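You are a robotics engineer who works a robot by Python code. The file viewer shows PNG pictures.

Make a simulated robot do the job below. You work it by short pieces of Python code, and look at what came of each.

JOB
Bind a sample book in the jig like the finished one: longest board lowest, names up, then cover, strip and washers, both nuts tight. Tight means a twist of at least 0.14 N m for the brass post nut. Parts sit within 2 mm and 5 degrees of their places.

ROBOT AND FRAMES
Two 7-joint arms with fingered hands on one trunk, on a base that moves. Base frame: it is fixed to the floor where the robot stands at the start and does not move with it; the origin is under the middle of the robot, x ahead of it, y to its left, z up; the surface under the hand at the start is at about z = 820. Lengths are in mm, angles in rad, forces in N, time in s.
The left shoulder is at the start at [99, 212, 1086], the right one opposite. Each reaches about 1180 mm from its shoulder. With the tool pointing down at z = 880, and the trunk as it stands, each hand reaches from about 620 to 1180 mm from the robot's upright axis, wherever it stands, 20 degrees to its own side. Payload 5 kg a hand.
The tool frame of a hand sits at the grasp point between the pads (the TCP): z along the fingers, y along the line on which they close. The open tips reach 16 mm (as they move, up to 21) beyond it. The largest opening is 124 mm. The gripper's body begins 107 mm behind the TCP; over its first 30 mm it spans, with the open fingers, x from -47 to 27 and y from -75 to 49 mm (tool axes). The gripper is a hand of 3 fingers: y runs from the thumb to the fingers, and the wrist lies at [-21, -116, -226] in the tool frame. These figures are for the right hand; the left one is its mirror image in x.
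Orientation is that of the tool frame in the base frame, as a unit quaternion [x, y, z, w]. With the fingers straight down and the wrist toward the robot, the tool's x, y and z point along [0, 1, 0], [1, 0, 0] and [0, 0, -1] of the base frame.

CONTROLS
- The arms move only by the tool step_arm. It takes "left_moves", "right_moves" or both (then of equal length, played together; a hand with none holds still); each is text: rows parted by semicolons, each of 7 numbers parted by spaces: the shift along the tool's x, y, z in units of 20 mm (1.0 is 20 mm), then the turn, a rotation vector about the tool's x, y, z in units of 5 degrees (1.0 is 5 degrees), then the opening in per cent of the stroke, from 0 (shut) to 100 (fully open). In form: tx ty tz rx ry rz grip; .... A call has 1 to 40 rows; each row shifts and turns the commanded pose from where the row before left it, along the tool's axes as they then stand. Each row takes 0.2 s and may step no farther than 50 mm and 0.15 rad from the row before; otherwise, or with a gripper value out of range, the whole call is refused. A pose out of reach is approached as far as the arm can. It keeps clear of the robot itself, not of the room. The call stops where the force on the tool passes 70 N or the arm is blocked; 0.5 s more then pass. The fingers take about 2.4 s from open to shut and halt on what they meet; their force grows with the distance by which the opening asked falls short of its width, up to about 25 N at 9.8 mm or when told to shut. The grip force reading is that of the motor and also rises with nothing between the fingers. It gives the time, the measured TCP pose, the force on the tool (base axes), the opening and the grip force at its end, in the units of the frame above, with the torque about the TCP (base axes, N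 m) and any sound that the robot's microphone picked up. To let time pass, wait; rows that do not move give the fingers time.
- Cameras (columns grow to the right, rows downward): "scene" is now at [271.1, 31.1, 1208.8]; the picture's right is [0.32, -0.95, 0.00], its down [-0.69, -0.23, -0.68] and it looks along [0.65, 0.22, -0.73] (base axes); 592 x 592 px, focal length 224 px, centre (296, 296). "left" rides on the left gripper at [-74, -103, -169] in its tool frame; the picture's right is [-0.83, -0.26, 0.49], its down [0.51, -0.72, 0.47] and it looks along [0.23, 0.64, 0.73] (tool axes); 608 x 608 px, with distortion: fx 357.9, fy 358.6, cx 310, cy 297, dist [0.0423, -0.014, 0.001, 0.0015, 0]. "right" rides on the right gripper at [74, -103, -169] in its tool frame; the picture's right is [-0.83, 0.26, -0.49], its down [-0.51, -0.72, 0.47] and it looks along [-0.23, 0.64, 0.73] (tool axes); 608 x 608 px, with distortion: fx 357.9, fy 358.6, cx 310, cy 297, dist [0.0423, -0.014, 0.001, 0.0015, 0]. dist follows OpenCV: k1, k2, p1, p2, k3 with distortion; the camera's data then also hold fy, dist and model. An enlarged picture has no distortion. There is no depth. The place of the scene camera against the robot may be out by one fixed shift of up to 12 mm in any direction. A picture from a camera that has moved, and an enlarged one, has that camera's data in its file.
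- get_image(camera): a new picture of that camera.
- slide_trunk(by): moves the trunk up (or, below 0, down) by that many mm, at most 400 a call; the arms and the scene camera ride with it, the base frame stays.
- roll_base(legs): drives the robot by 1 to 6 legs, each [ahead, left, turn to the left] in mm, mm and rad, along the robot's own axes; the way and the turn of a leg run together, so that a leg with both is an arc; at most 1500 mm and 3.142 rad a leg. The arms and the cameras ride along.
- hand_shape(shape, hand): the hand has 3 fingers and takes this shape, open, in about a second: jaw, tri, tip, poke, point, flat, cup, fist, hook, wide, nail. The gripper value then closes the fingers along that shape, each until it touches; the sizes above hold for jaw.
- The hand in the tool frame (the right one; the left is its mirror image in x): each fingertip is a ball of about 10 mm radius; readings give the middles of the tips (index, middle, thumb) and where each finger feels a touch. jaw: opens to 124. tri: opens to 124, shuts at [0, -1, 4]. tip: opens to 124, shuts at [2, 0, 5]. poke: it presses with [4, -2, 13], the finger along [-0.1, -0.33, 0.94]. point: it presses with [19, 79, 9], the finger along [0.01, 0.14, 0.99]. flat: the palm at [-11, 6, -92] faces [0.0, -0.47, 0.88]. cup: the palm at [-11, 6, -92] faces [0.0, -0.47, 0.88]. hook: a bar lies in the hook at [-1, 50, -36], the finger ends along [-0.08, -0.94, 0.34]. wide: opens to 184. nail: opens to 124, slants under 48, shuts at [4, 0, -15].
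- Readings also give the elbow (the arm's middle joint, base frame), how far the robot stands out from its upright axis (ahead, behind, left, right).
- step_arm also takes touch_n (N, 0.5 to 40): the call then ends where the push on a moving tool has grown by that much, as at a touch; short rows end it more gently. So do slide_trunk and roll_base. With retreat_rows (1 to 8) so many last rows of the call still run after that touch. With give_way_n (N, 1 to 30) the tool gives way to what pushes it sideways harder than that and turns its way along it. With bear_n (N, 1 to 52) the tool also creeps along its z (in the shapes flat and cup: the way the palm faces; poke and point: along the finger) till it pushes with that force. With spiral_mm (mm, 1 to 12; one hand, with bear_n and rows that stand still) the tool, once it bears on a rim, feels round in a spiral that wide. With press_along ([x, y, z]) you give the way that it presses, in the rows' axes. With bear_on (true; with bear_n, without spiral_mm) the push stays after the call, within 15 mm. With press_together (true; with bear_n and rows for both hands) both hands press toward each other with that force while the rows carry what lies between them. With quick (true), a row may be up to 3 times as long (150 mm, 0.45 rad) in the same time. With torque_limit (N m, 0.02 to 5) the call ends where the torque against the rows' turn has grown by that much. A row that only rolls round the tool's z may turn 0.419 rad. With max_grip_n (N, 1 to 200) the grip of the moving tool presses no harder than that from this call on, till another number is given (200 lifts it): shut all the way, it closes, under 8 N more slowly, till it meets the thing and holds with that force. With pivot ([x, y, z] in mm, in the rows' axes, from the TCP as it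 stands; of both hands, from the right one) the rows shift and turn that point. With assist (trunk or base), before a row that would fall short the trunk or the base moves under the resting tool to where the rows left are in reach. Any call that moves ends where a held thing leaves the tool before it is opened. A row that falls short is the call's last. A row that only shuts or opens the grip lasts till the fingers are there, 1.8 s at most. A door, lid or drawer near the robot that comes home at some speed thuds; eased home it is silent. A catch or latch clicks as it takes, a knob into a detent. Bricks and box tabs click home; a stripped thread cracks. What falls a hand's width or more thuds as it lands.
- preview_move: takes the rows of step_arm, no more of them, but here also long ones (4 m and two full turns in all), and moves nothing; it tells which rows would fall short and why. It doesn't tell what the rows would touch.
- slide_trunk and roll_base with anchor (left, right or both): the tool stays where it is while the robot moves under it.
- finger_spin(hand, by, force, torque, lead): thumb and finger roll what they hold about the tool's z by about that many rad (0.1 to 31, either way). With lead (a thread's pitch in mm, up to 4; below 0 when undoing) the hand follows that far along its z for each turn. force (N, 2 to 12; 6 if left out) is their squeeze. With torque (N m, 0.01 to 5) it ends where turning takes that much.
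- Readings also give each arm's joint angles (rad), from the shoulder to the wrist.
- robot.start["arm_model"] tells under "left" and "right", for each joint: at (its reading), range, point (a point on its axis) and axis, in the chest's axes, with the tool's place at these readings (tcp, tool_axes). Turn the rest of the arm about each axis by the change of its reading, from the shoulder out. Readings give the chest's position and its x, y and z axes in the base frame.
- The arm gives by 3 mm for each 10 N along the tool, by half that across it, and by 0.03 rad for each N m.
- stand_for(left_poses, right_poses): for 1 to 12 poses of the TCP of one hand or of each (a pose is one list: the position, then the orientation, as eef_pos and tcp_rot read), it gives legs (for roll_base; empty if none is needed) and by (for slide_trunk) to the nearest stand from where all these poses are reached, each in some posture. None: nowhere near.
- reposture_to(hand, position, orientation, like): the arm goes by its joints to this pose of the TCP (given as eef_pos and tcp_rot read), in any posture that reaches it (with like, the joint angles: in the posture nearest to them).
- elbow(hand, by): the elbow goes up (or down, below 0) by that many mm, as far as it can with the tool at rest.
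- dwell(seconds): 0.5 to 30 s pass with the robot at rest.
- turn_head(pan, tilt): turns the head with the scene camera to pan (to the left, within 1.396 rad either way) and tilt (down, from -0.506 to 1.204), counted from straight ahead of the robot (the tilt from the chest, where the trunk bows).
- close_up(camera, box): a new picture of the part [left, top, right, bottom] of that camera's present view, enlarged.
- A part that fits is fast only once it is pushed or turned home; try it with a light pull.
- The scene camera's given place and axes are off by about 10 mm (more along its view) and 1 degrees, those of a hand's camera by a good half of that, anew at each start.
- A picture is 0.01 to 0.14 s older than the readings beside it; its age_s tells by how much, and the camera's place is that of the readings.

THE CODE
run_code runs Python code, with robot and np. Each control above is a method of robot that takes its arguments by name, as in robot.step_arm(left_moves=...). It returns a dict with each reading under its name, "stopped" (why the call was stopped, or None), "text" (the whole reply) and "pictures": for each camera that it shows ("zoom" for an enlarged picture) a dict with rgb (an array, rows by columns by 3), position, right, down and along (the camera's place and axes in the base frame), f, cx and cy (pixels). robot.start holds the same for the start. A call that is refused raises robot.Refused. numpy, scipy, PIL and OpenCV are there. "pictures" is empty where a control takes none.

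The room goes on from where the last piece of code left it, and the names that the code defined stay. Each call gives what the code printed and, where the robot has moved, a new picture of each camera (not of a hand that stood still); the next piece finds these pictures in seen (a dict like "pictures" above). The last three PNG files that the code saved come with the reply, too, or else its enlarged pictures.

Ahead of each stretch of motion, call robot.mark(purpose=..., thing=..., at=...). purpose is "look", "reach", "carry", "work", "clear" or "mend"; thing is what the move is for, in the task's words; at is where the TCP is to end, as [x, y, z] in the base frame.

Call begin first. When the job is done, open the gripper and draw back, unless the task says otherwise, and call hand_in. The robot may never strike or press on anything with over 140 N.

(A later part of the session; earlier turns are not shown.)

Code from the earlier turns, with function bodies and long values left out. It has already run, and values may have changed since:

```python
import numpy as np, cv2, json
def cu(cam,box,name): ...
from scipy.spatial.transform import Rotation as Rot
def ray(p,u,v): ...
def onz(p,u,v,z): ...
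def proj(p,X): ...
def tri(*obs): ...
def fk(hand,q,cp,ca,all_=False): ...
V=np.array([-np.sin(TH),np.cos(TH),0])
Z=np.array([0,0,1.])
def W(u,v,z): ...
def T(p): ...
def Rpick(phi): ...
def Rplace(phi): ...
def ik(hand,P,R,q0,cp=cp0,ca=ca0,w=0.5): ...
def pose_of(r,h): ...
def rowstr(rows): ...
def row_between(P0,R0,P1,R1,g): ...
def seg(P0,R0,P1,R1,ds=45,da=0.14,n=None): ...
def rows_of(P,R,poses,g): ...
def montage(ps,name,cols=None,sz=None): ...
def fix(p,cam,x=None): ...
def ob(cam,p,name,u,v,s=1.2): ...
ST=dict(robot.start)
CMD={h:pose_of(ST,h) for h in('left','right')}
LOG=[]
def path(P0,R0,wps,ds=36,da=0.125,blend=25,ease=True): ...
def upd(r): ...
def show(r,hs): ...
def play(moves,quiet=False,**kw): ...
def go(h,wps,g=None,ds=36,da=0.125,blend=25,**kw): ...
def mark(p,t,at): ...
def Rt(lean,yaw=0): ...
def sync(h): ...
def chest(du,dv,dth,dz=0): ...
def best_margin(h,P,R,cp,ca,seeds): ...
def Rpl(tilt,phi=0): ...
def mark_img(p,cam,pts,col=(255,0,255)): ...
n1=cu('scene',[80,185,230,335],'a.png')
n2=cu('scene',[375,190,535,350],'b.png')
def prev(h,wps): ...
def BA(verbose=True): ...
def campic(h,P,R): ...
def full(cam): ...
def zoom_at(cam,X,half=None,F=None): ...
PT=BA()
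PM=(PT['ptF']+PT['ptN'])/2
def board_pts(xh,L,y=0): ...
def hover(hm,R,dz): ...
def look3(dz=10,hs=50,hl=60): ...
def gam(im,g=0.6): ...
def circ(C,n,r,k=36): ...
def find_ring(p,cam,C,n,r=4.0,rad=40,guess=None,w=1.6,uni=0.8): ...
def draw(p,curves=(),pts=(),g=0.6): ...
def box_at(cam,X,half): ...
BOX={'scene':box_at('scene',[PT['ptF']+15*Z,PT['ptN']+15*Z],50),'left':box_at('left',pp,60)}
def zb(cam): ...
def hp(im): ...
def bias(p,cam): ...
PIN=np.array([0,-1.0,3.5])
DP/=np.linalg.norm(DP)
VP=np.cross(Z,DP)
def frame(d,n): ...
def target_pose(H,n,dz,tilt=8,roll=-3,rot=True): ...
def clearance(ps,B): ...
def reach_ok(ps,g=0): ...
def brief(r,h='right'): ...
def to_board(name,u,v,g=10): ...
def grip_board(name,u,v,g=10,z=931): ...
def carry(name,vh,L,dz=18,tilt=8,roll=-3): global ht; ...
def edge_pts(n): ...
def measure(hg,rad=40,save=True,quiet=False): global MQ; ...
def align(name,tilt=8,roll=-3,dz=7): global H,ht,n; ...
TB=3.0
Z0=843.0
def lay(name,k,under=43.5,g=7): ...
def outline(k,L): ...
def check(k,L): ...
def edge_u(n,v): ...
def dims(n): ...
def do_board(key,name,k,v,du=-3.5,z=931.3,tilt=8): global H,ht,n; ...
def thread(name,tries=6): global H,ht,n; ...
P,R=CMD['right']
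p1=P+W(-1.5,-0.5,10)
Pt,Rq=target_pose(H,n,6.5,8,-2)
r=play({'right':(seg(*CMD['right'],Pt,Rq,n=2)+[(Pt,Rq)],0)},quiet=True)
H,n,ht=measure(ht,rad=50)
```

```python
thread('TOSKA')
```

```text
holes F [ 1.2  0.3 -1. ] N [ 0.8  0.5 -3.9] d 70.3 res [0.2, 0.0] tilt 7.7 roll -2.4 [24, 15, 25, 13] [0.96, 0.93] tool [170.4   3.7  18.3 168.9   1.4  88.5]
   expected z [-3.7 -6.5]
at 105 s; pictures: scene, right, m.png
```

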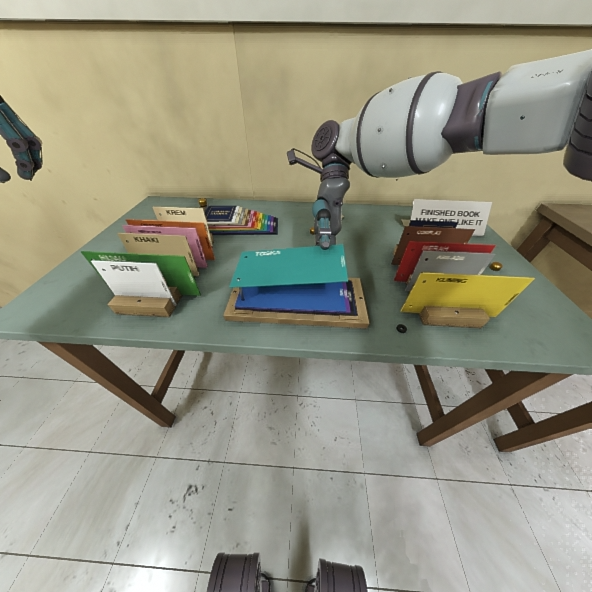

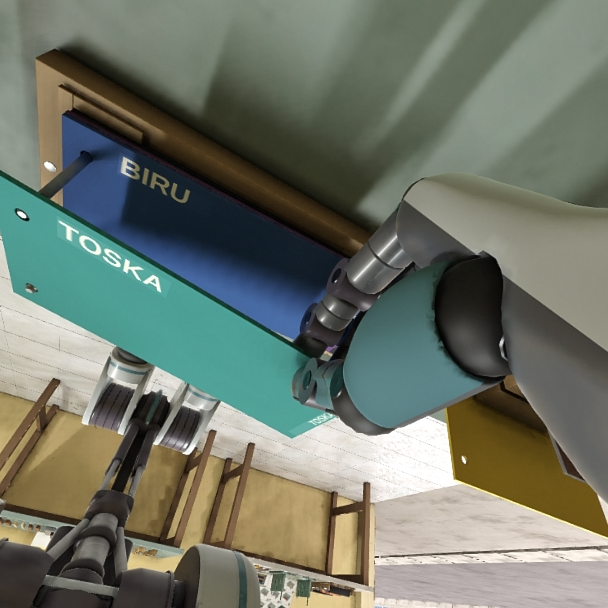

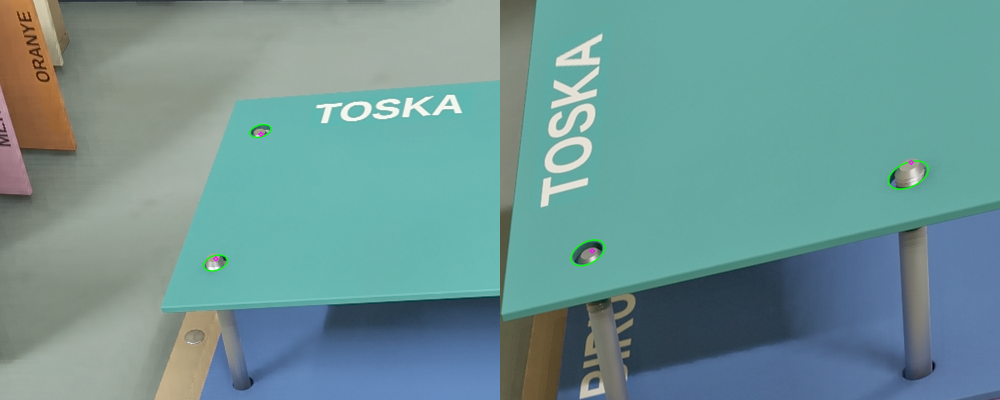

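```python
def lay(name,k,under=43.5,g=7,low=7):
    global H,n
    sync('right'); P,R=CMD['right']; top=Z0+TB*(k-1); hm=(P+ht@R.T).mean(0)[2]-1.4
    e=(MQ['F']+MQ['N'])/2; c=W(-e[0],-e[1],0)*0.9
    d=min(P[2]-(top+under),hm-(top+low)); p2=P+c-Z*d
    if d>1:
        mark('carry','board '+name,p2)
        r=play({'right':([(P+c-Z*min(1.5,d),R)]+seg(P+c-Z*min(1.5,d),R,p2,R,n=int(np.ceil(d/5))),0)},quiet=True,touch_n=4); brief(r)
    # the hole end must have come down with the hand
    P2,R2=pose_of(ST,'right'); exp=P2+ht@R2.T
    if exp[:,2].max()<PM[2]-5:
        g_=exp.copy(); g_[:,2]=PM[2]+1.5; measure((g_-P2)@R2,rad=12,quiet=True); assert max(MQ['sc'])<15,MQ
    sync('right'); P,R=CMD['right']; pe=P+W(32,0,3)
    mark('clear','board '+name,pe)
    r=play({'right':([(P,R),(P+W(0,0,1),R),(P+W(4,0,2),R),(P+W(12,0,2),R),(P+W(23,0,2),R),(pe,R)],g)},quiet=True); brief(r)
lay('TOSKA',4); check(4,221)
```

```text
at [589.47 -39.55 897.6 ] open 0.0 gf 15.0 F [-0.2, -1.2, -0.2] touch [[10.5, 0.3, 5.4], [-15.4, -1.0, 3.7], [1.1, -2.9, 4.0]] q6 -1.892 []
  resync right
  at [623.8  -41.41 896.4 ] open 7.1 gf 0.1 F [-0.5, 0.5, 0.0] touch None q6 -1.958 []
at 109 s; pictures: scene, right, m.png, n.png
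```

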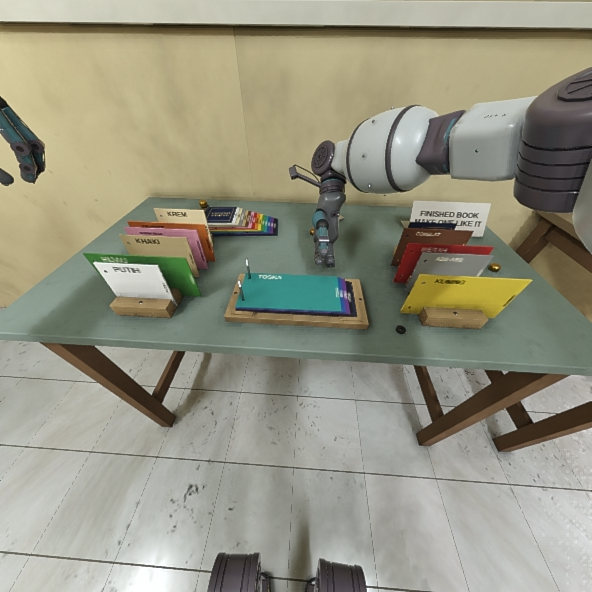

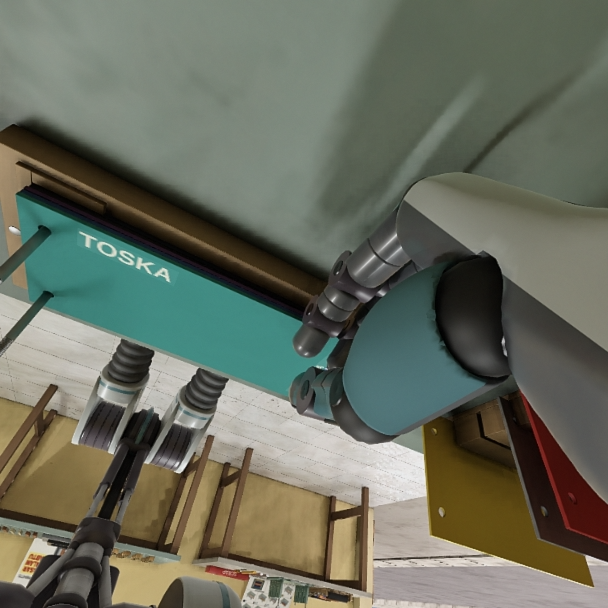

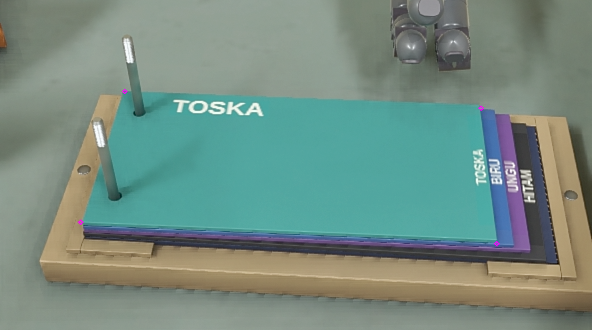

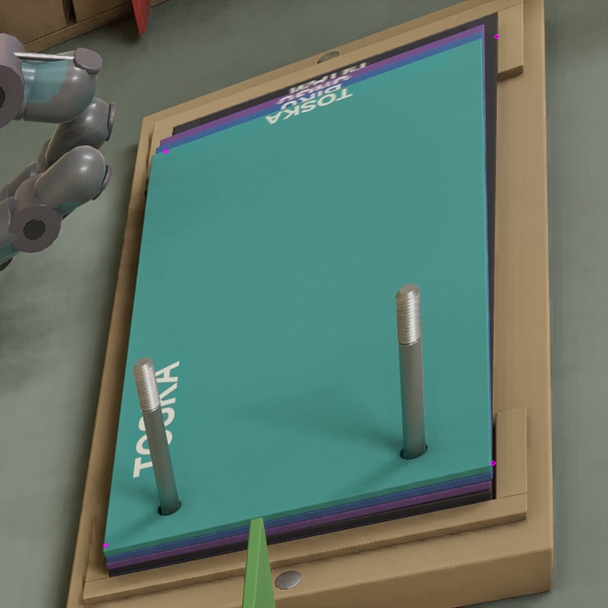

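```python
import inspect
def grip_board(name,u,v,g=10,z=931):
    sync('right'); P,R=CMD['right']; tgt=W(u,v,z)
    p1=W(u+0.9,v,T(P)[2]-5)
    r=play({'right':([(p1,R)]+seg(p1,R,tgt,R,n=5),g)},quiet=True,touch_n=3)
    if r['stopped']: brief(r); raise RuntimeError('touch')
    r=play({'right':([CMD['right']],0)},quiet=True,max_grip_n=15); brief(r); assert r['right_grasp_force']>10
def carry(name,vh,L,dz=18,tilt=8,roll=-2.5):
    global ht
    sync('right'); P,R=CMD['right']; p=T(P); xh=vh-p[1]; zt=p[2]-936.6
    ht=np.array([[xh+1.5,1.5,zt+19+2],[xh+1,0.5,zt+89+2]])
    Rh=Rot.from_rotvec(V*np.radians(roll-1)).as_matrix()@Rpl(tilt-0.5); Ph=hover(ht.mean(0),Rh,dz); up=P-R[:,2]*128; q=T(Ph)
    ps=[(P-R[:,2]*d,R) for d in(6,18,38)]
    ps+=path(ps[-1][0],R,[(up+Z*8,R),(W((p[0]+q[0])/2,p[1]+(q[1]-p[1])*0.45,1052),Rt(48)),(Ph+W(0,np.sign(p[1])*12,48),Rt(84)),(Ph,Rh)],ds=34,da=0.115,blend=18)[1:]
    B=board_pts(xh,L); c=clearance(ps,B); moved=[k for k,(a_,b_) in enumerate(ps) if np.linalg.norm(np.cross(a_-P,R[:,2]))>2.5 or Rot.from_matrix(R.T@b_).magnitude()>0.02]
    assert min(c[k] for k in moved)>5,c
    reach_ok(ps); mark('carry','board '+name,Ph)
    r=play({'right':(ps,0)},quiet=True); brief(r); assert not r['stopped'] and r['right_grasp_force']>10
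def thread(name,tries=6):
    global H,n,ht
    for it in range(tries):
        sync('right'); P,R=CMD['right']; F,N=MQ['F'],MQ['N']; e=(F+N)/2; low=min(F[2],N[2]); hi=max(F[2],N[2])
        c=W(-e[0]*0.9-0.35,-e[1]*0.9,0); htf=ht.copy()
        if np.linalg.norm(e[:2])>1.9 and low>1.5:
            ps=[(P+c-Z*np.clip(low-3,0,3),R)]*2; down=False
        else:
            p1=P+c-Z*np.clip(low-3,0,2); p2=P+c-Z*(hi+2.0); ps=[(p1,R),(p1,R)]+seg(p1,R,p2,R,n=3); down=True
        r=play({'right':(ps,0)},quiet=True); assert not r['stopped']
        P2,R2=pose_of(ST,'right'); exp=P2+htf@R2.T
        g=exp.copy()
        if down: g[:,2]=np.maximum(g[:,2],PM[2]+0.5)
        H,n,ht=measure((g-P2)@R2,rad=18); F,N=MQ['F'],MQ['N']
        if not down: assert MQ['ok'],MQ; continue
        print('   expected z',(exp[:,2]-1.4-PM[2]).round(1))
        if max(F[2],N[2])<0.3 and min(MQ['sc'])>-3 and max(np.abs(F[:2]).max(),np.abs(N[:2]).max())<2: ht=htf; return True
        raise RuntimeError('look')
    raise RuntimeError('not threaded')
def do_board(key,name,k,v=None,du=-2.0,z=931.0,tilt=8,off=20,under=43.5):
    global H,n,ht
    vh,L=dims(key)
    if v is None: v=vh+14.2-L/2-off
    u=edge_u(key,v)+du; print(name,'u %.1f v %.1f L %.1f'%(u,v,L))
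    to_board(name,u,v); grip_board(name,u,v,z=z); carry(name,vh,L,tilt=tilt)
    H,n,ht=measure(ht,rad=80); align(name,tilt=tilt,roll=-2.3,dz=6.5); thread(name); lay(name,k,under); check(k,L)
TB=2.8
do_board('HIJAU','HIJAU',5)
```

```text
HIJAU u 539.7 v 322.9 L 209.1
  at [539.2 323.6 960. ] open 12.7 gf 0.1 F [0.0, -0.1, -0.3] touch None q6 -1.569 []
  at [539.49 323.12 931.2 ] open 0.1 gf 14.7 F [-0.7, -0.4, -0.4] touch [[8.7, 1.4, 5.1], [-15.9, 0.8, 5.1], [0.5, -2.1, 4.2]] q6 -1.606 []
  at [592.89  20.4  946.3 ] open 0.1 gf 14.7 F [-0.7, -0.1, 0.6] touch [[9.3, 1.5, 3.9], [-14.8, 1.9, 5.4], [-0.1, -1.4, 3.3]] q6 -2.011 []
holes F [ 2.5  2.2 12.5] N [2.1 2.8 8. ] d 70.3 res [0.3, 0.2] tilt 11.3 roll -3.6 [24, 25, 24, 24] [0.95, 0.88] tool [112.5   6.   14.4 112.7   6.2  84.8]
holes F [ 0.8 -0.5  7.5] N [ 0.3 -0.3  4.3] d 70.3 res [0.1, 0.0] tilt 7.9 roll -2.7 [24, 25, 24, 25] [0.95, 0.87] tool [111.8   6.3  15.4 111.7   6.5  85.7]
holes F [ 1.  -0.3  1.9] N [ 0.5  0.3 -1.4] d 70.4 res [0.1, 0.1] tilt 6.7 roll -2.6 [24, 25, 25, 25] [0.94, 0.86] tool [111.6   4.3  14.2 112.    4.5  84.6]
   expected z [-0.3 -3.5]
Traceback (most recent call last):
  File "code61", line 47, in <module>
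    do_board('HIJAU','HIJAU',5)
    ~~~~~~~~^^^^^^^^^^^^^^^^^^^
  File "code61", line 45, in do_board
    H,n,ht=measure(ht,rad=80); align(name,tilt=tilt,roll=-2.3,dz=6.5); thread(name); lay(name,k,under); check(k,L)
                                                                       ~~~~~~^^^^^^
  File "code61", line 37, in thread
    raise RuntimeError('look')
RuntimeError: look
at 124 s; pictures: scene, right, m.png
```

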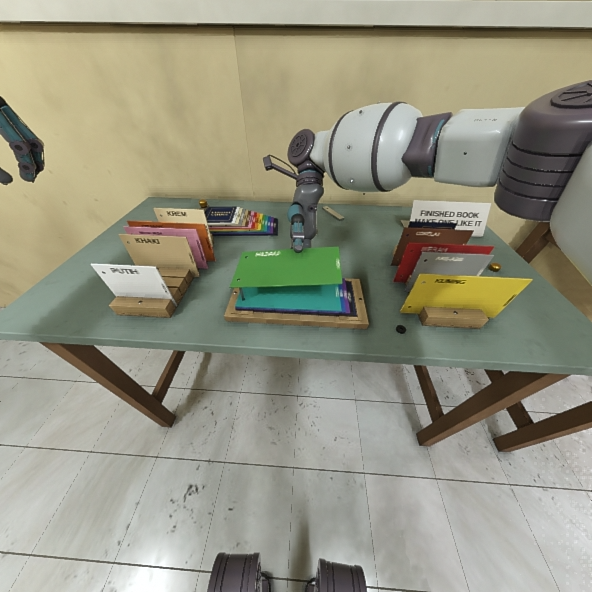

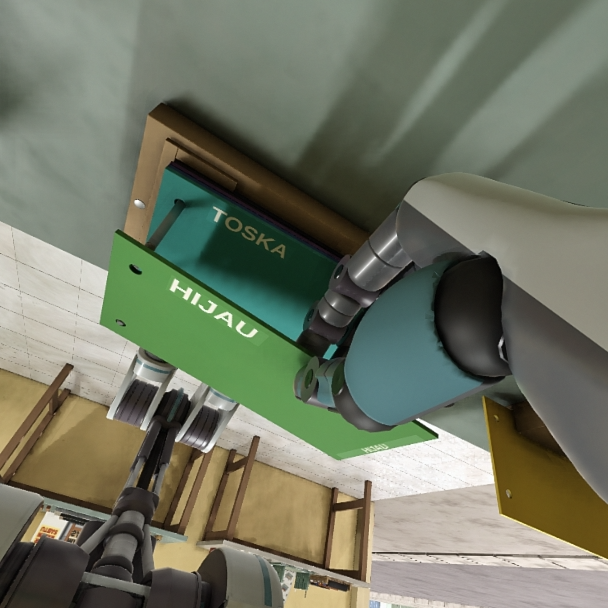

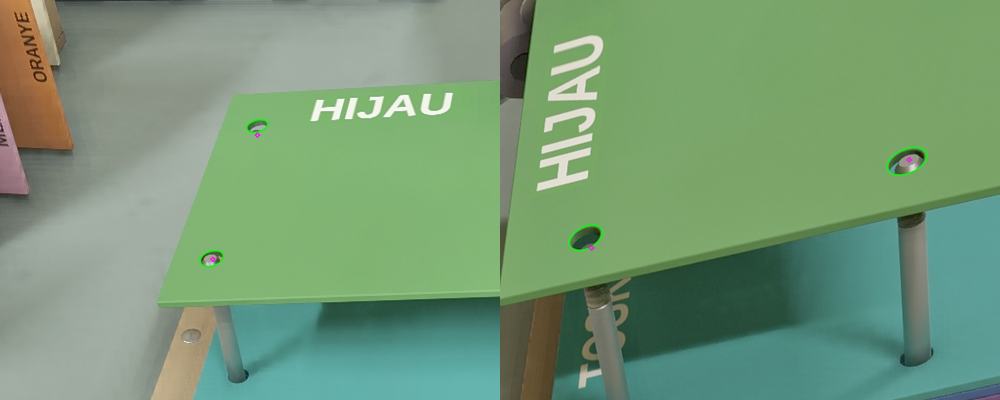

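```python
for l in LOG[-3:]: print(T(l['right_eef_pos']),l['right_tcp_rot'],l['right_joint angles'],l['chest position'])
htf=ht+np.array([0,2.0,0])
sync('right'); P,R=CMD['right']; p1=P+W(-1.2,0.4,1.5); p2=P+W(-1.2,0.4,-2.5)
r=play({'right':([(p1,R),(p1,R),(p2,R),(p2,R)],0)},quiet=True); brief(r)
P2,R2=pose_of(ST,'right'); exp=P2+htf@R2.T; g=exp.copy(); g[:,2]=np.maximum(g[:,2],PM[2]+0.5)
H,n,ht=measure((g-P2)@R2,rad=18); print((exp[:,2]-1.4-PM[2]))
```

```text
[592.89  20.4  946.3 ] [-0.484, -0.545, 0.569, 0.382] [2.37, 0.227, -1.923, 1.122, 2.463, -2.011, 0.983] [8.7, 5.1, 1100.2]
[592.99  17.17 934.4 ] [-0.462, -0.555, 0.562, 0.403] [2.34, 0.244, -1.904, 1.126, 2.461, -1.995, 0.941] [9.0, 5.1, 1100.2]
[592.21  17.37 926.5 ] [-0.461, -0.555, 0.562, 0.403] [2.33, 0.244, -1.904, 1.126, 2.452, -1.99, 0.937] [9.0, 5.2, 1100.2]
  at [590.34  16.93 924.3 ] open 0.1 gf 15.1 F [0.4, 0.0, 0.0] touch [[8.0, 1.9, 4.9], [-16.6, 0.9, 5.6], [0.3, -1.6, 3.1]] q6 -1.984 []
holes F [-0.3 -0.4  1.8] N [-0.8  0.4 -1.9] d 70.4 res [0.1, 0.1] tilt 5.6 roll -3.0 [24, 24, 25, 26] [0.94, 0.85] tool [111.8   2.2  13.4 112.5   2.8  83.8]
[-2.26 -5.57]
at 125 s; pictures: scene, m.png
```

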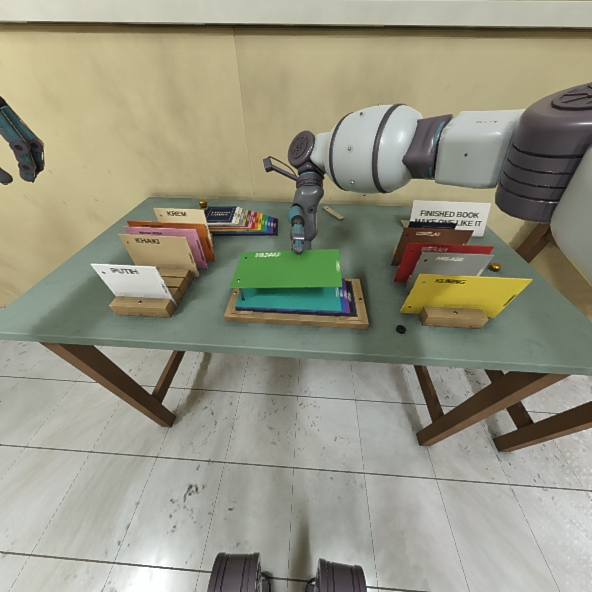

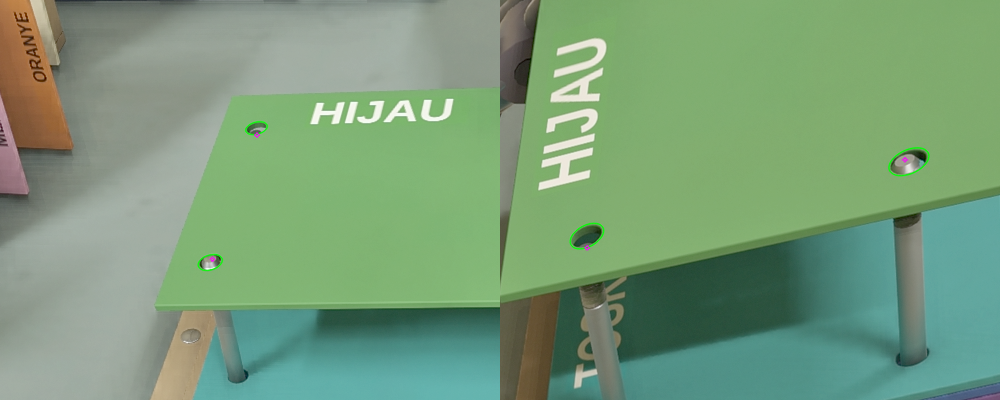

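```python
ims=[]
for cam in('left','scene'):
    p0=zb(cam); bs,q=bias(p0,cam); p=zoom_at(cam,[PT['ptF'],PT['ptN']],51 if cam=='left' else 50); bs=bs*p['f']/p0['f']; f=fix(p,cam); print(cam,bs,q)
    for nm in('ptF','ptN'):
        c=proj(f,PT[nm])[0]+bs; x,y=np.round(c).astype(int); hw=45 if cam=='left' else 30; s=270/(2*hw)
        im=cv2.resize(gam(p['rgb'])[y-hw:y+hw*2,x-hw:x+hw],None,fx=s*1.2,fy=s*1.2,interpolation=cv2.INTER_CUBIC)
        for E in(circ(PT[nm],Z,2.0),circ(PT[nm]-Z*17,Z,3.0)):
            e=((proj(f,E)+bs-[x-hw,y-hw])+0.5)*s*1.2-0.5; cv2.polylines(im,[np.round(e*16).astype(np.int32)],True,(255,0,255),1,cv2.LINE_AA,4)
        ims.append(im)
montage(ims,'m.png')
```

```text
left [ 6.49 -7.14] 0.8487194180488586
scene [ 0.24 -0.47] 0.9367899298667908
at 125 s; pictures: m.png
```

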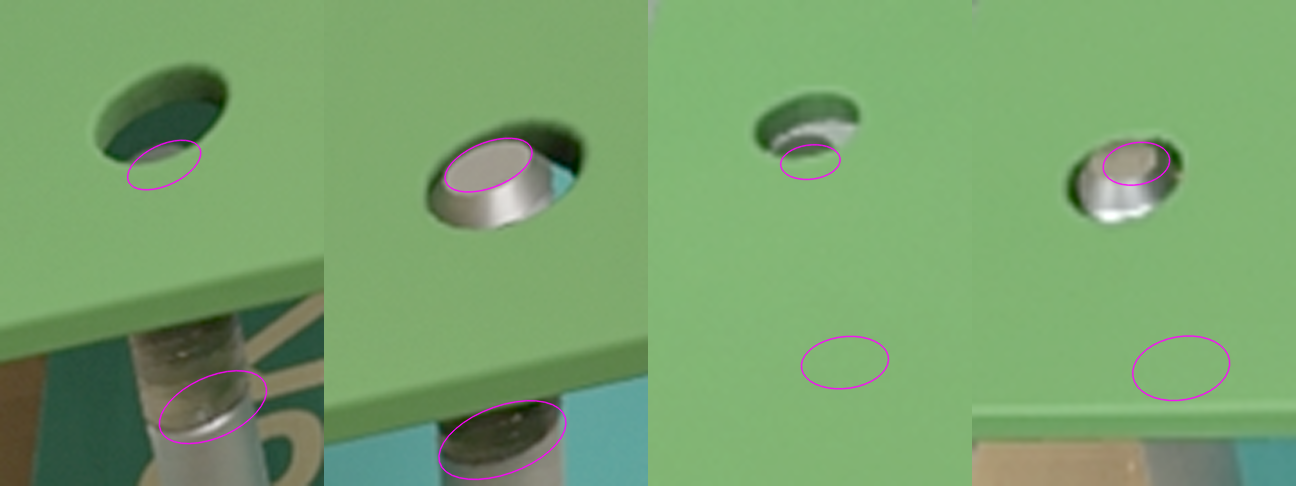

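```python
PT['ptF']=PT['ptF']+W(0.45,0.6,0); PT['ptN']=PT['ptN']+W(0,0.3,0)
def setposts():
    global PM,DP,VP
    PM=(PT['ptF']+PT['ptN'])/2; DP=(PT['ptF']-PT['ptN']); DP[2]=0; DP/=np.linalg.norm(DP); VP=np.cross(Z,DP)
setposts()
H,n,ht=measure(ht,rad=10)
sync('right'); P,R=CMD['right']
Pt,Rq=target_pose(H,n,0,tilt=np.degrees(np.arcsin(n@VP)),roll=np.degrees(np.arcsin(n@DP)))
d=Pt-P; d[2]=0; print(T(d))
p0=P+Z*4.5; p1=P+d+Z*4.5; p2=P+d-Z*0.5
mark('mend','board HIJAU',p2)
r=play({'right':([(p0,R),(p1,Rq),(p1,Rq),((p1+p2)/2,Rq),(p2,Rq),(p2,Rq)],0)},quiet=True); brief(r)
P2,R2=pose_of(ST,'right'); exp=P2+htf@R2.T; g=exp.copy(); g[:,2]=np.maximum(g[:,2],PM[2]+0.5)
H,n,ht=measure((g-P2)@R2,rad=18); print((exp[:,2]-1.4-PM[2]))
```

```text
holes F [-0.8 -1.   1.9] N [-0.8  0.2 -1.9] d 70.3 res [0.1, 0.1] tilt 5.6 roll -3.0 [24, 25, 25, 25] [0.94, 0.85] tool [111.8   2.1  13.5 112.6   2.8  83.8]
[2.58 1.22 0.  ]
  at [592.66  18.71 924.4 ] open 0.1 gf 15.3 F [0.4, 0.0, -0.5] touch [[9.2, 1.9, 5.0], [-15.1, 1.2, 5.2], [-0.1, -1.4, 3.8]] q6 -2.009 []
holes F [-1.5  0.7  2.4] N [-1.7 -0.   1.2] d 70.4 res [0.1, 0.0] tilt 5.5 roll -1.0 [24, 25, 25, 25] [0.95, 0.86] tool [112.1   1.7  13.8 112.5   0.4  84.2]
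[-2.18 -4.86]
at 126 s; pictures: scene, right, m.png
```

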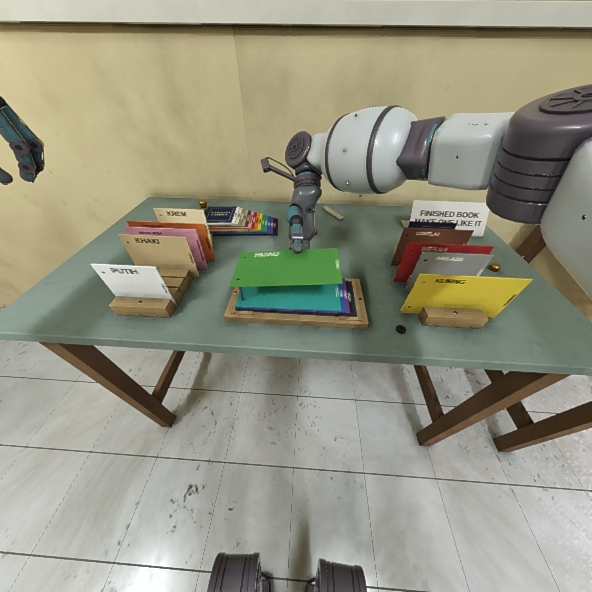

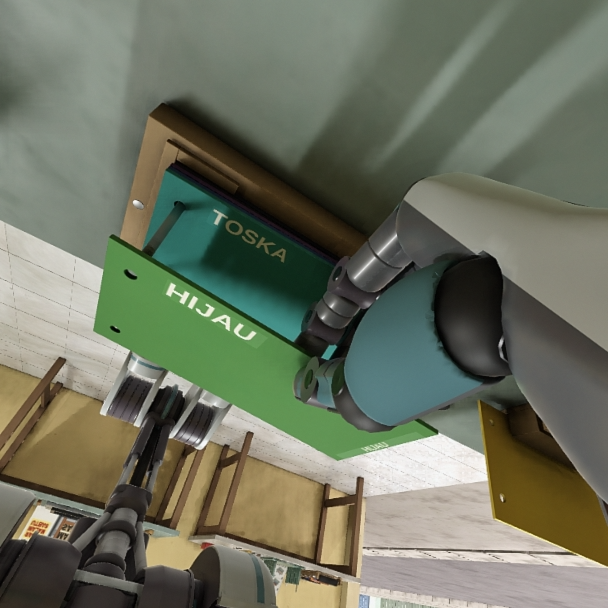

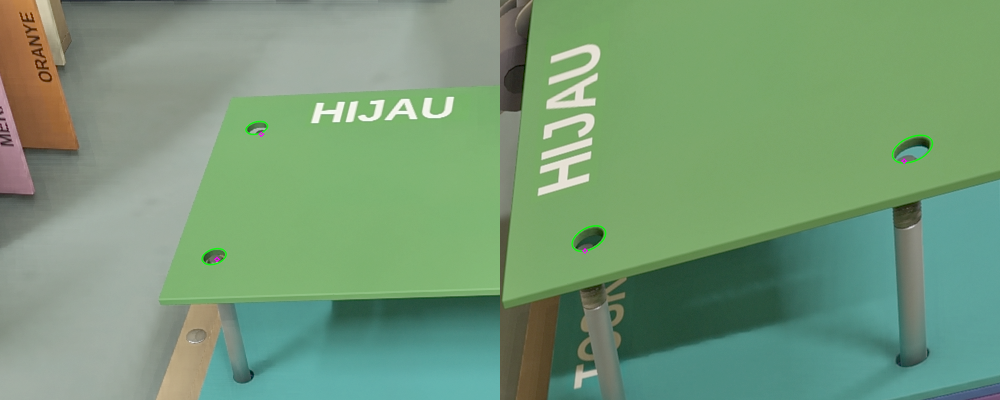

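```python
def settle(name,htf,tries=4):
    """holes resting lightly on the tips: slide by the measured error until both drop in"""
    global H,n,ht
    for it in range(tries+1):
        F,N=MQ['F'],MQ['N']
        if max(F[2],N[2])<0.4 and min(MQ['sc'])>-3 and max(np.abs(F[:2]).max(),np.abs(N[:2]).max())<2: ht=htf; return True
        if it==tries: break
        out=[x for x in(F,N) if x[2]>=0.4]; assert out and max(MQ['sc'])>9,MQ
        e=np.mean(out,0)[:2]; assert np.linalg.norm(e)<4,MQ
        sync('right'); P,R=CMD['right']; exp=P+htf@R.T
        k=[i for i,x in enumerate((F,N)) if x[2]>=0.4]; free=max(exp[i,2]-1.4-PM[2] for i in k)
        dz=-np.clip(free+1.5,0,4)
        c=-e*(1+0.4/max(np.linalg.norm(e),0.4)); p=P+W(c[0],c[1],0)
        r=play({'right':([(P+W(c[0]/2,c[1]/2,0),R),(p,R),(p+Z*dz,R),(p+Z*dz,R)],0)},quiet=True); assert not r['stopped']
        P2,R2=pose_of(ST,'right'); exp=P2+htf@R2.T; g=exp.copy(); g[:,2]=np.maximum(g[:,2],PM[2]+0.5)
        H,n,ht=measure((g-P2)@R2,rad=18); print('   expected z',(exp[:,2]-1.4-PM[2]).round(1))
    raise RuntimeError('not threaded')
settle('HIJAU',htf,tries=1)
```

```text
holes F [-0.1  0.5  1.3] N [-0.2 -0.4  0.4] d 70.4 res [0.1, 0.0] tilt 5.5 roll -0.9 [24, 25, 25, 25] [0.94, 0.86] tool [112.1   1.5  14.8 112.2  -0.1  85.2]
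   expected z [-3.4 -6.2]
Traceback (most recent call last):
  File "code65", line 18, in <module>
    settle('HIJAU',htf,tries=1)
    ~~~~~~^^^^^^^^^^^^^^^^^^^^^
  File "code65", line 17, in settle
    raise RuntimeError('not threaded')
RuntimeError: not threaded
at 127 s; pictures: scene, m.png
```

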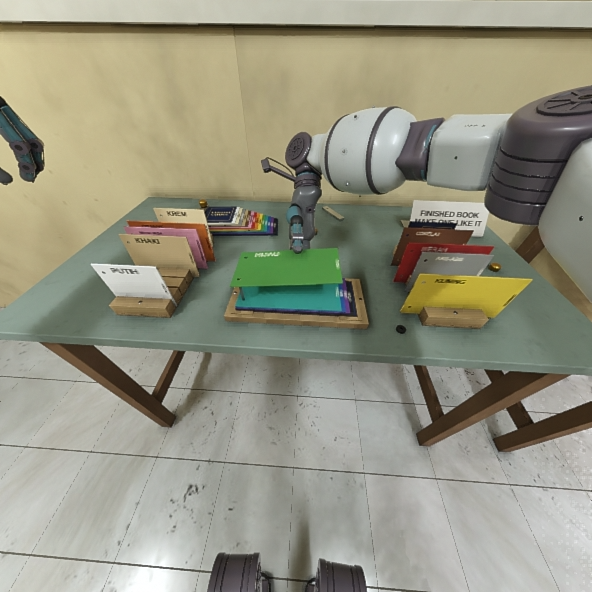

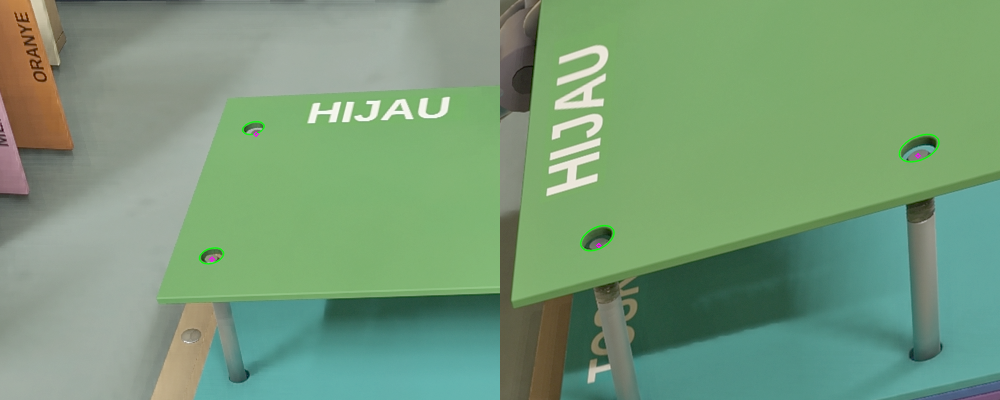

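```python
htf=ht.copy(); sync('right'); P,R=CMD['right']; p2=P-Z*5
mark('carry','board HIJAU',p2)
r=play({'right':(seg(P,R,p2,R,n=3),0)},quiet=True)
H,n,ht=measure(htf,rad=18)
```

```text
holes F [ 0.4  0.  -2.3] N [ 0.3 -0.4 -2.6] d 70.4 res [0.0, 0.0] tilt 4.4 roll -0.3 [24, 23, 24, 23] [0.93, 0.86] tool [112.5  -0.8  13.2 113.2  -3.1  83.6]
at 128 s; pictures: scene, right, m.png
```

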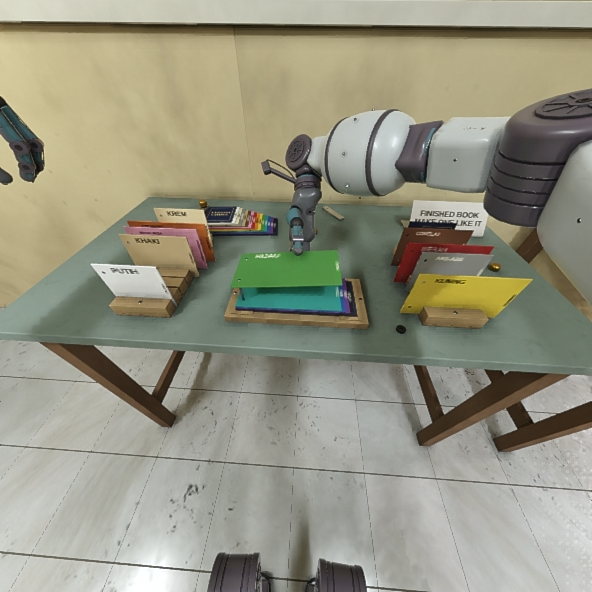

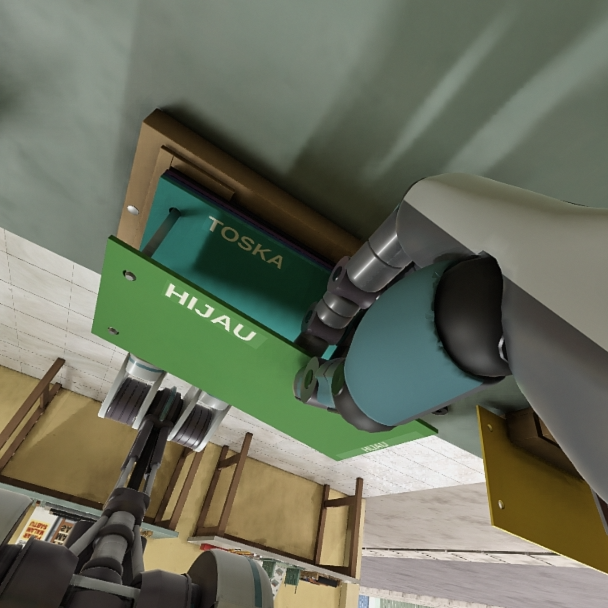

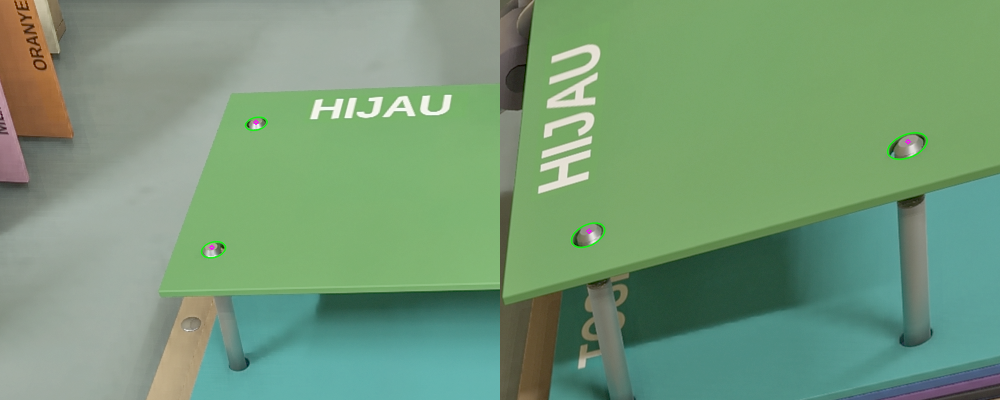

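```python
def lower(name,k,under=43.5,low=7,tilt=8,roll=-2.5):
    global H,n,ht
    sync('right'); top=Z0+TB*(k-1)
    P,R=pose_of(ST,'right'); Hf=P+ht@R.T; nf=np.cross(Hf[0]-(P+R@PIN),Hf[1]-(P+R@PIN)); nf*=np.sign(nf[2])/np.linalg.norm(nf)
    e=(MQ['F']+MQ['N'])/2; Hf=Hf+(PM+W(e[0],e[1],0)-(Hf.mean(0)-1.4*nf))*[1,1,0]
    t0=np.degrees(np.arcsin(nf@VP)); r0=np.degrees(np.arcsin(nf@DP))
    Pt,Rq=target_pose(Hf,nf,0,tilt,roll,rot=abs(t0-tilt)>1.5)
    dz=max(top+under-Pt[2],top+low-PM[2]); Pt=Pt+Z*dz
    mark('carry','board '+name,Pt)
    r=play({'right':(seg(*CMD['right'],Pt,Rq,n=max(2,int(np.ceil(abs(Pt[2]-P[2])/5))+1)),0)},quiet=True,touch_n=4); brief(r)
    P2,R2=pose_of(ST,'right'); exp=P2+ht@R2.T; print('  holes expected at',(exp[:,2]-1.4-PM[2]).round(1))
    montage([gam(zb(c)['rgb'])[100:500,60:560] for c in BOX],'m.png')
    g_=exp.copy(); g_[:,2]=PM[2]+0.5; measure((g_-P2)@R2,rad=12,quiet=True,save=False); print('  ring scores at the tips',MQ['sc'])
    return max(MQ['sc'])<17
def release(name,g=7):
    sync('right'); P,R=CMD['right']; pe=P+W(32,0,3)
    mark('clear','board '+name,pe)
    r=play({'right':([(P,R),(P+W(0,0,1),R),(P+W(4,0,2),R),(P+W(12,0,2),R),(P+W(23,0,2),R),(pe,R)],g)},quiet=True); brief(r)
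print(lower('HIJAU',5))
```

```text
at [593.42  19.23 899.1 ] open 0.1 gf 15.5 F [-1.0, 1.2, -0.6] touch [[9.2, 2.5, 3.8], [-16.2, 1.4, 3.5], [0.0, -1.3, 4.1]] q6 -1.976 []
  holes expected at [-28.8 -32.2]
  ring scores at the tips [7, -11, 0, 2]
True
at 130 s; pictures: scene, right, m.png
```

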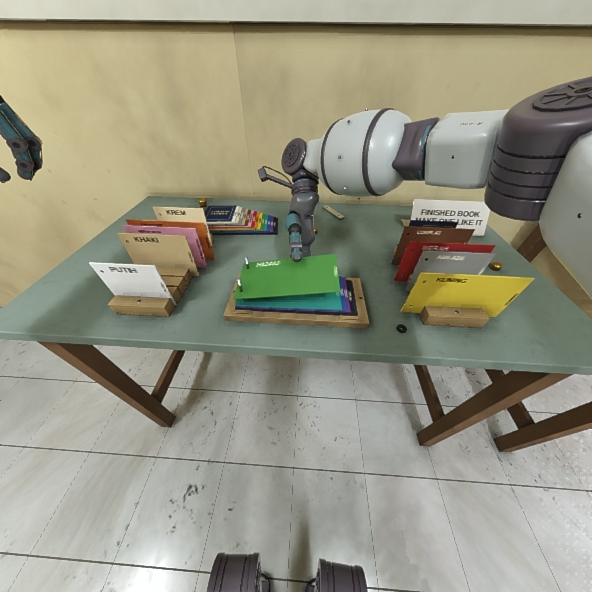

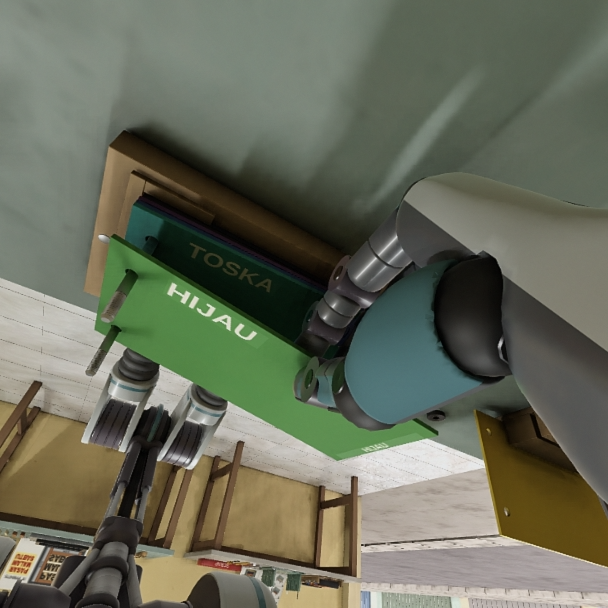

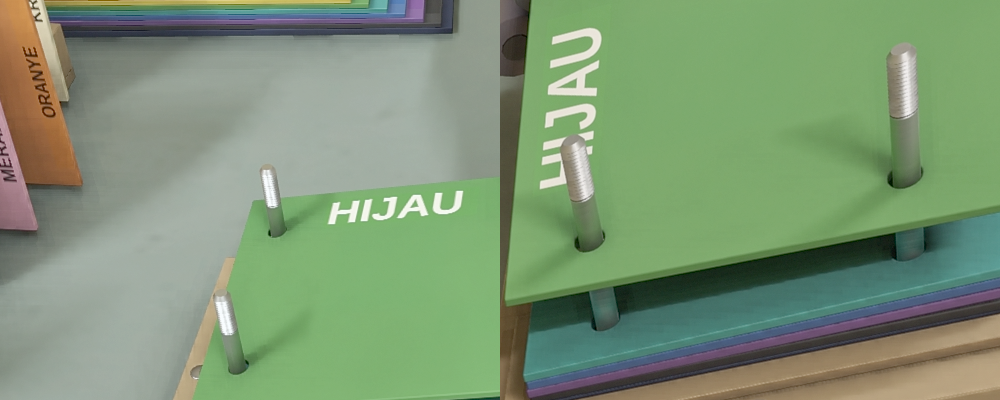

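```python
release('HIJAU'); check(5,211)
def tipcheck():
    ims=[]
    for cam in('left','scene'):
        p0=zb(cam); bs,q=bias(p0,cam); p=zoom_at(cam,[PT['ptF'],PT['ptN']],51 if cam=='left' else 50); bs=bs*p['f']/p0['f']; f=fix(p,cam); print(cam,bs,q)
        for nm in('ptF','ptN'):
            c=proj(f,PT[nm])[0]+bs; x,y=np.round(c).astype(int); hw=30 if cam=='left' else 18; s=240/(2*hw)
            im=cv2.resize(gam(p['rgb'],0.8)[y-hw:y+hw,x-hw:x+hw],None,fx=s,fy=s,interpolation=cv2.INTER_CUBIC)
            e=((proj(f,circ(PT[nm],Z,2.0))+bs-[x-hw,y-hw])+0.5)*s-0.5; cv2.polylines(im,[np.round(e*16).astype(np.int32)],True,(255,0,255),1,cv2.LINE_AA,4)
            ims.append(im)
    montage(ims,'t.png')
tipcheck()
```

```text
at [625.33  18.42 899.9 ] open 6.8 gf 0.1 F [-0.3, 0.7, 0.2] touch None q6 -2.014 []
left [10.25 -7.18] 0.8540133237838745
scene [ 0.64 -0.12] 0.9352986812591553
at 132 s; pictures: scene, right, m.png, n.png, t.png
```

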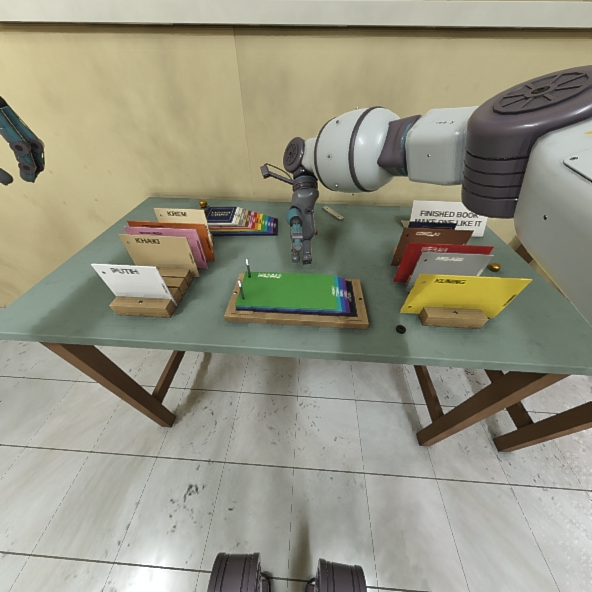

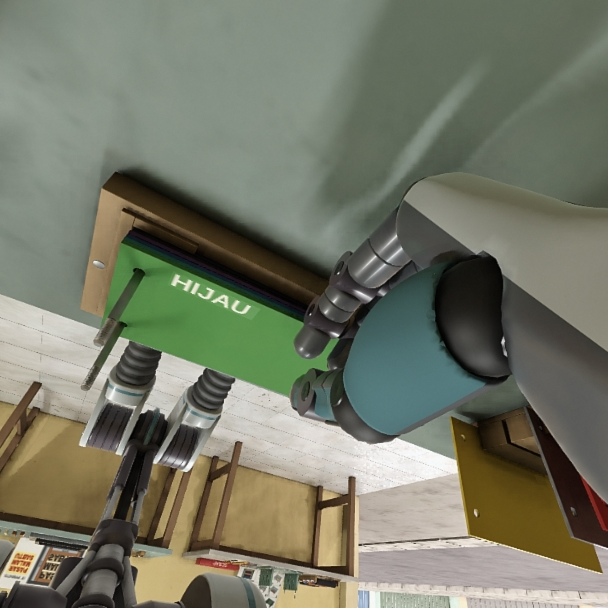

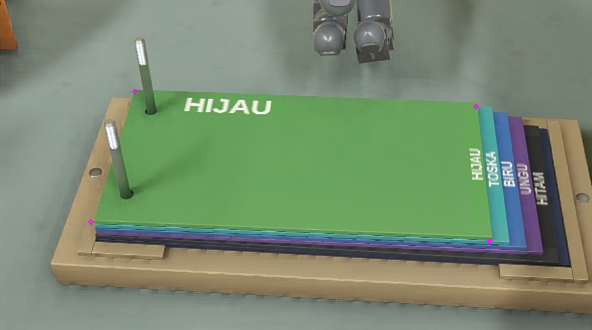

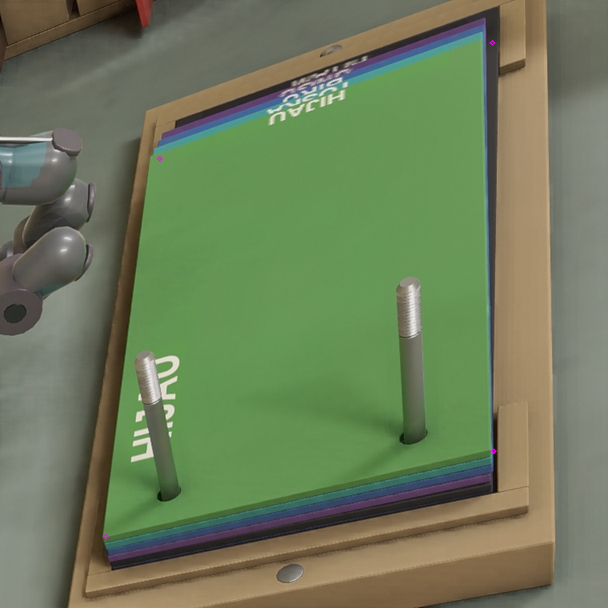

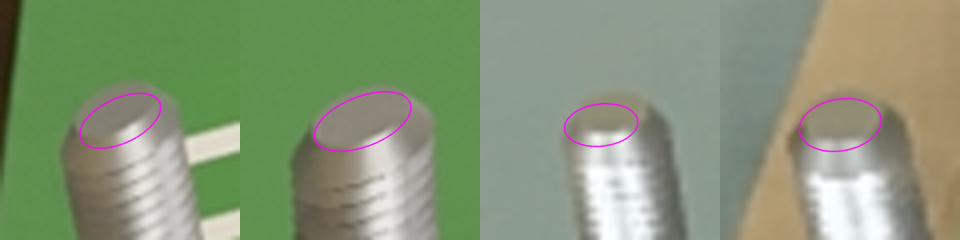

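```python
PT['ptF']=PT['ptF']+W(0.05,-0.2,0.6); PT['ptN']=PT['ptN']+W(0.05,0.1,0.6); setposts()
PT['KUNING_l']=onz(fix(n2,'scene'),163,302,936.7); PT['KUNING_r']=onz(fix(n2,'scene'),577,321,936.7); PT['PUTIH_r']=onz(fix(n1,'scene'),305,313.5,936.7)
print(T(PT['KUNING_l']),T(PT['KUNING_r']),T(PT['PUTIH_l']),T(PT['PUTIH_r']),T(onz(fix(n2,'scene'),126,262,936.7)),T(PT['TOSKA_l']))
def inside(): 
    F,N=MQ['F'],MQ['N']; return max(F[2],N[2])<-0.6 and min(MQ['sc'])>-3 and max(np.abs(F[:2]).max(),np.abs(N[:2]).max())<2
def thread(name,tries=5):
    global H,n,ht
    for it in range(tries):
        sync('right'); P,R=CMD['right']; F,N=MQ['F'],MQ['N']; low=min(F[2],N[2]); hi=max(F[2],N[2]); e=(F+N)/2
        if low>2.2:   # free above the tips
            c=W(-e[0]*0.9-0.2,-e[1]*0.9,0)
            if np.linalg.norm(e[:2])>1.9: ps=[(P+c-Z*np.clip(low-3,0,3),R)]*2
            else: p1=P+c-Z*np.clip(low-3,0,2); ps=[(p1,R),(p1,R)]+seg(p1,R,P+c-Z*(hi+3.0),R,n=3)
        else:         # resting on a tip: slide by the error, then on down
            e=np.mean([x for x in(F,N) if x[2]>=-0.6],0)[:2]; m=np.linalg.norm(e); assert m<4,MQ
            c=-e*(1+0.3/max(m,0.3)) if m>0.45 else e*0; p=P+W(c[0],c[1],0)
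            ps=[(P+W(c[0]/2,c[1]/2,0),R),(p,R),(p-Z*1.5,R),(p-Z*3.5,R)]
        htf=ht.copy(); r=play({'right':(ps,0)},quiet=True); assert not r['stopped']
        P2,R2=pose_of(ST,'right'); g=P2+htf@R2.T; g[:,2]=np.maximum(g[:,2],PM[2]+0.3)
        H,n,ht=measure((g-P2)@R2,rad=20)
        if inside(): return True
        assert np.sort(MQ['sc'])[1]>5 and abs(np.linalg.norm(H[0]-H[1])-70.3)<1.2,MQ
    raise RuntimeError('not threaded')
def do_board(key,name,k,v=None,du=-2.0,z=931.0,tilt=8,off=20,under=43.5,tilt2=None):
    global H,n,ht
    vh,L=dims(key)
    if v is None: v=vh+14.2-L/2-off
    u=edge_u(key,v)+du; print(name,'u %.1f v %.1f L %.1f'%(u,v,L))
    to_board(name,u,v); grip_board(name,u,v,z=z); carry(name,vh,L,tilt=tilt-1.5,roll=1.0,dz=17)
    H,n,ht=measure(ht,rad=80); align(name,tilt=tilt,roll=-2.3,dz=6.0); thread(name)
    assert lower(name,k,under,tilt=tilt2 or tilt); release(name); check(k,L+1.5)
do_board('KUNING','KUNING',6,tilt=7,tilt2=8,off=25)
```

```text
[ 526.48 -214.29  936.7 ] [ 527.75 -418.97  936.7 ] [507.83 405.07 936.7 ] [508.54 280.41 936.7 ] [ 559.88 -205.42  936.7 ] [ 560.6  -205.95  936.72]
KUNING u 525.3 v -341.6 L 204.7
  at [ 524.67 -341.65  959.4 ] open 10.1 gf 0.0 F [0.4, 0.3, 0.0] touch None q6 -1.344 []
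  at [ 526.81 -341.38  929.7 ] open 0.0 gf 15.1 F [-0.2, -0.2, -0.2] touch [[8.3, 0.7, 5.3], [-16.6, 1.1, 3.2], [-0.6, -2.3, 4.0]] q6 -1.3 []
  at [592.22  14.59 939.4 ] open 0.0 gf 15.4 F [0.1, 0.6, -0.7] touch [[7.7, 0.9, 4.4], [-15.1, 1.7, 3.4], [0.9, -2.0, 4.2]] q6 -2.014 []
holes F [ 0.9 -1.5 22.2] N [ 0.7 -1.6 24.2] d 70.5 res [0.1, 0.0] tilt 3.0 roll 1.6 [24, 25, 25, 24] [0.94, 0.86] tool [112.9  -5.4  13.3 112.3  -7.7  83.8]
holes F [-0.9 -0.3  8. ] N [-1.  -0.4  5.4] d 70.4 res [0.0, 0.0] tilt 6.2 roll -2.2 [24, 25, 25, 26] [0.94, 0.87] tool [114.1  -6.6  13.7 113.7  -9.   84.1]
holes F [-0.5  0.8  0.2] N [-0.6  0.6 -2.2] d 70.4 res [0.0, 0.0] tilt 4.9 roll -2.0 [24, 24, 24, 25] [0.95, 0.83] tool [112.8  -9.   13.4 112.1 -11.6  83.8]
holes F [ 0.2 -0.1 -4.7] N [-0.7 -3.3 -0.9] d 71.3 res [0.1, 5.0] tilt 5.0 roll 2.8 [12, 4, 10, -1] [0.93, 0.82] tool [113.   -9.7  12.7 108.4 -18.   83.4]
Traceback (most recent call last):
  File "code69", line 33, in <module>
    do_board('KUNING','KUNING',6,tilt=7,tilt2=8,off=25)
    ~~~~~~~~^^^^^^^^^^^^^^^^^^^^^^^^^^^^^^^^^^^^^^^^^^^
  File "code69", line 31, in do_board
    H,n,ht=measure(ht,rad=80); align(name,tilt=tilt,roll=-2.3,dz=6.0); thread(name)
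                                                                       ~~~~~~^^^^^^
  File "code69", line 23, in thread
    assert np.sort(MQ['sc'])[1]>5 and abs(np.linalg.norm(H[0]-H[1])-70.3)<1.2,MQ
           ^^^^^^^^^^^^^^^^^^^^^^^^^^^^^^^^^^^^^^^^^^^^^^^^^^^^^^^^^^^^^^^^^^
AssertionError: {'ok': False, 'F': array([ 0.19, -0.12, -4.69]), 'N': array([-0.69, -3.31, -0.89]), 'sc': [12, 4, 10, -1]}
at 147 s; pictures: scene, right, m.png
```

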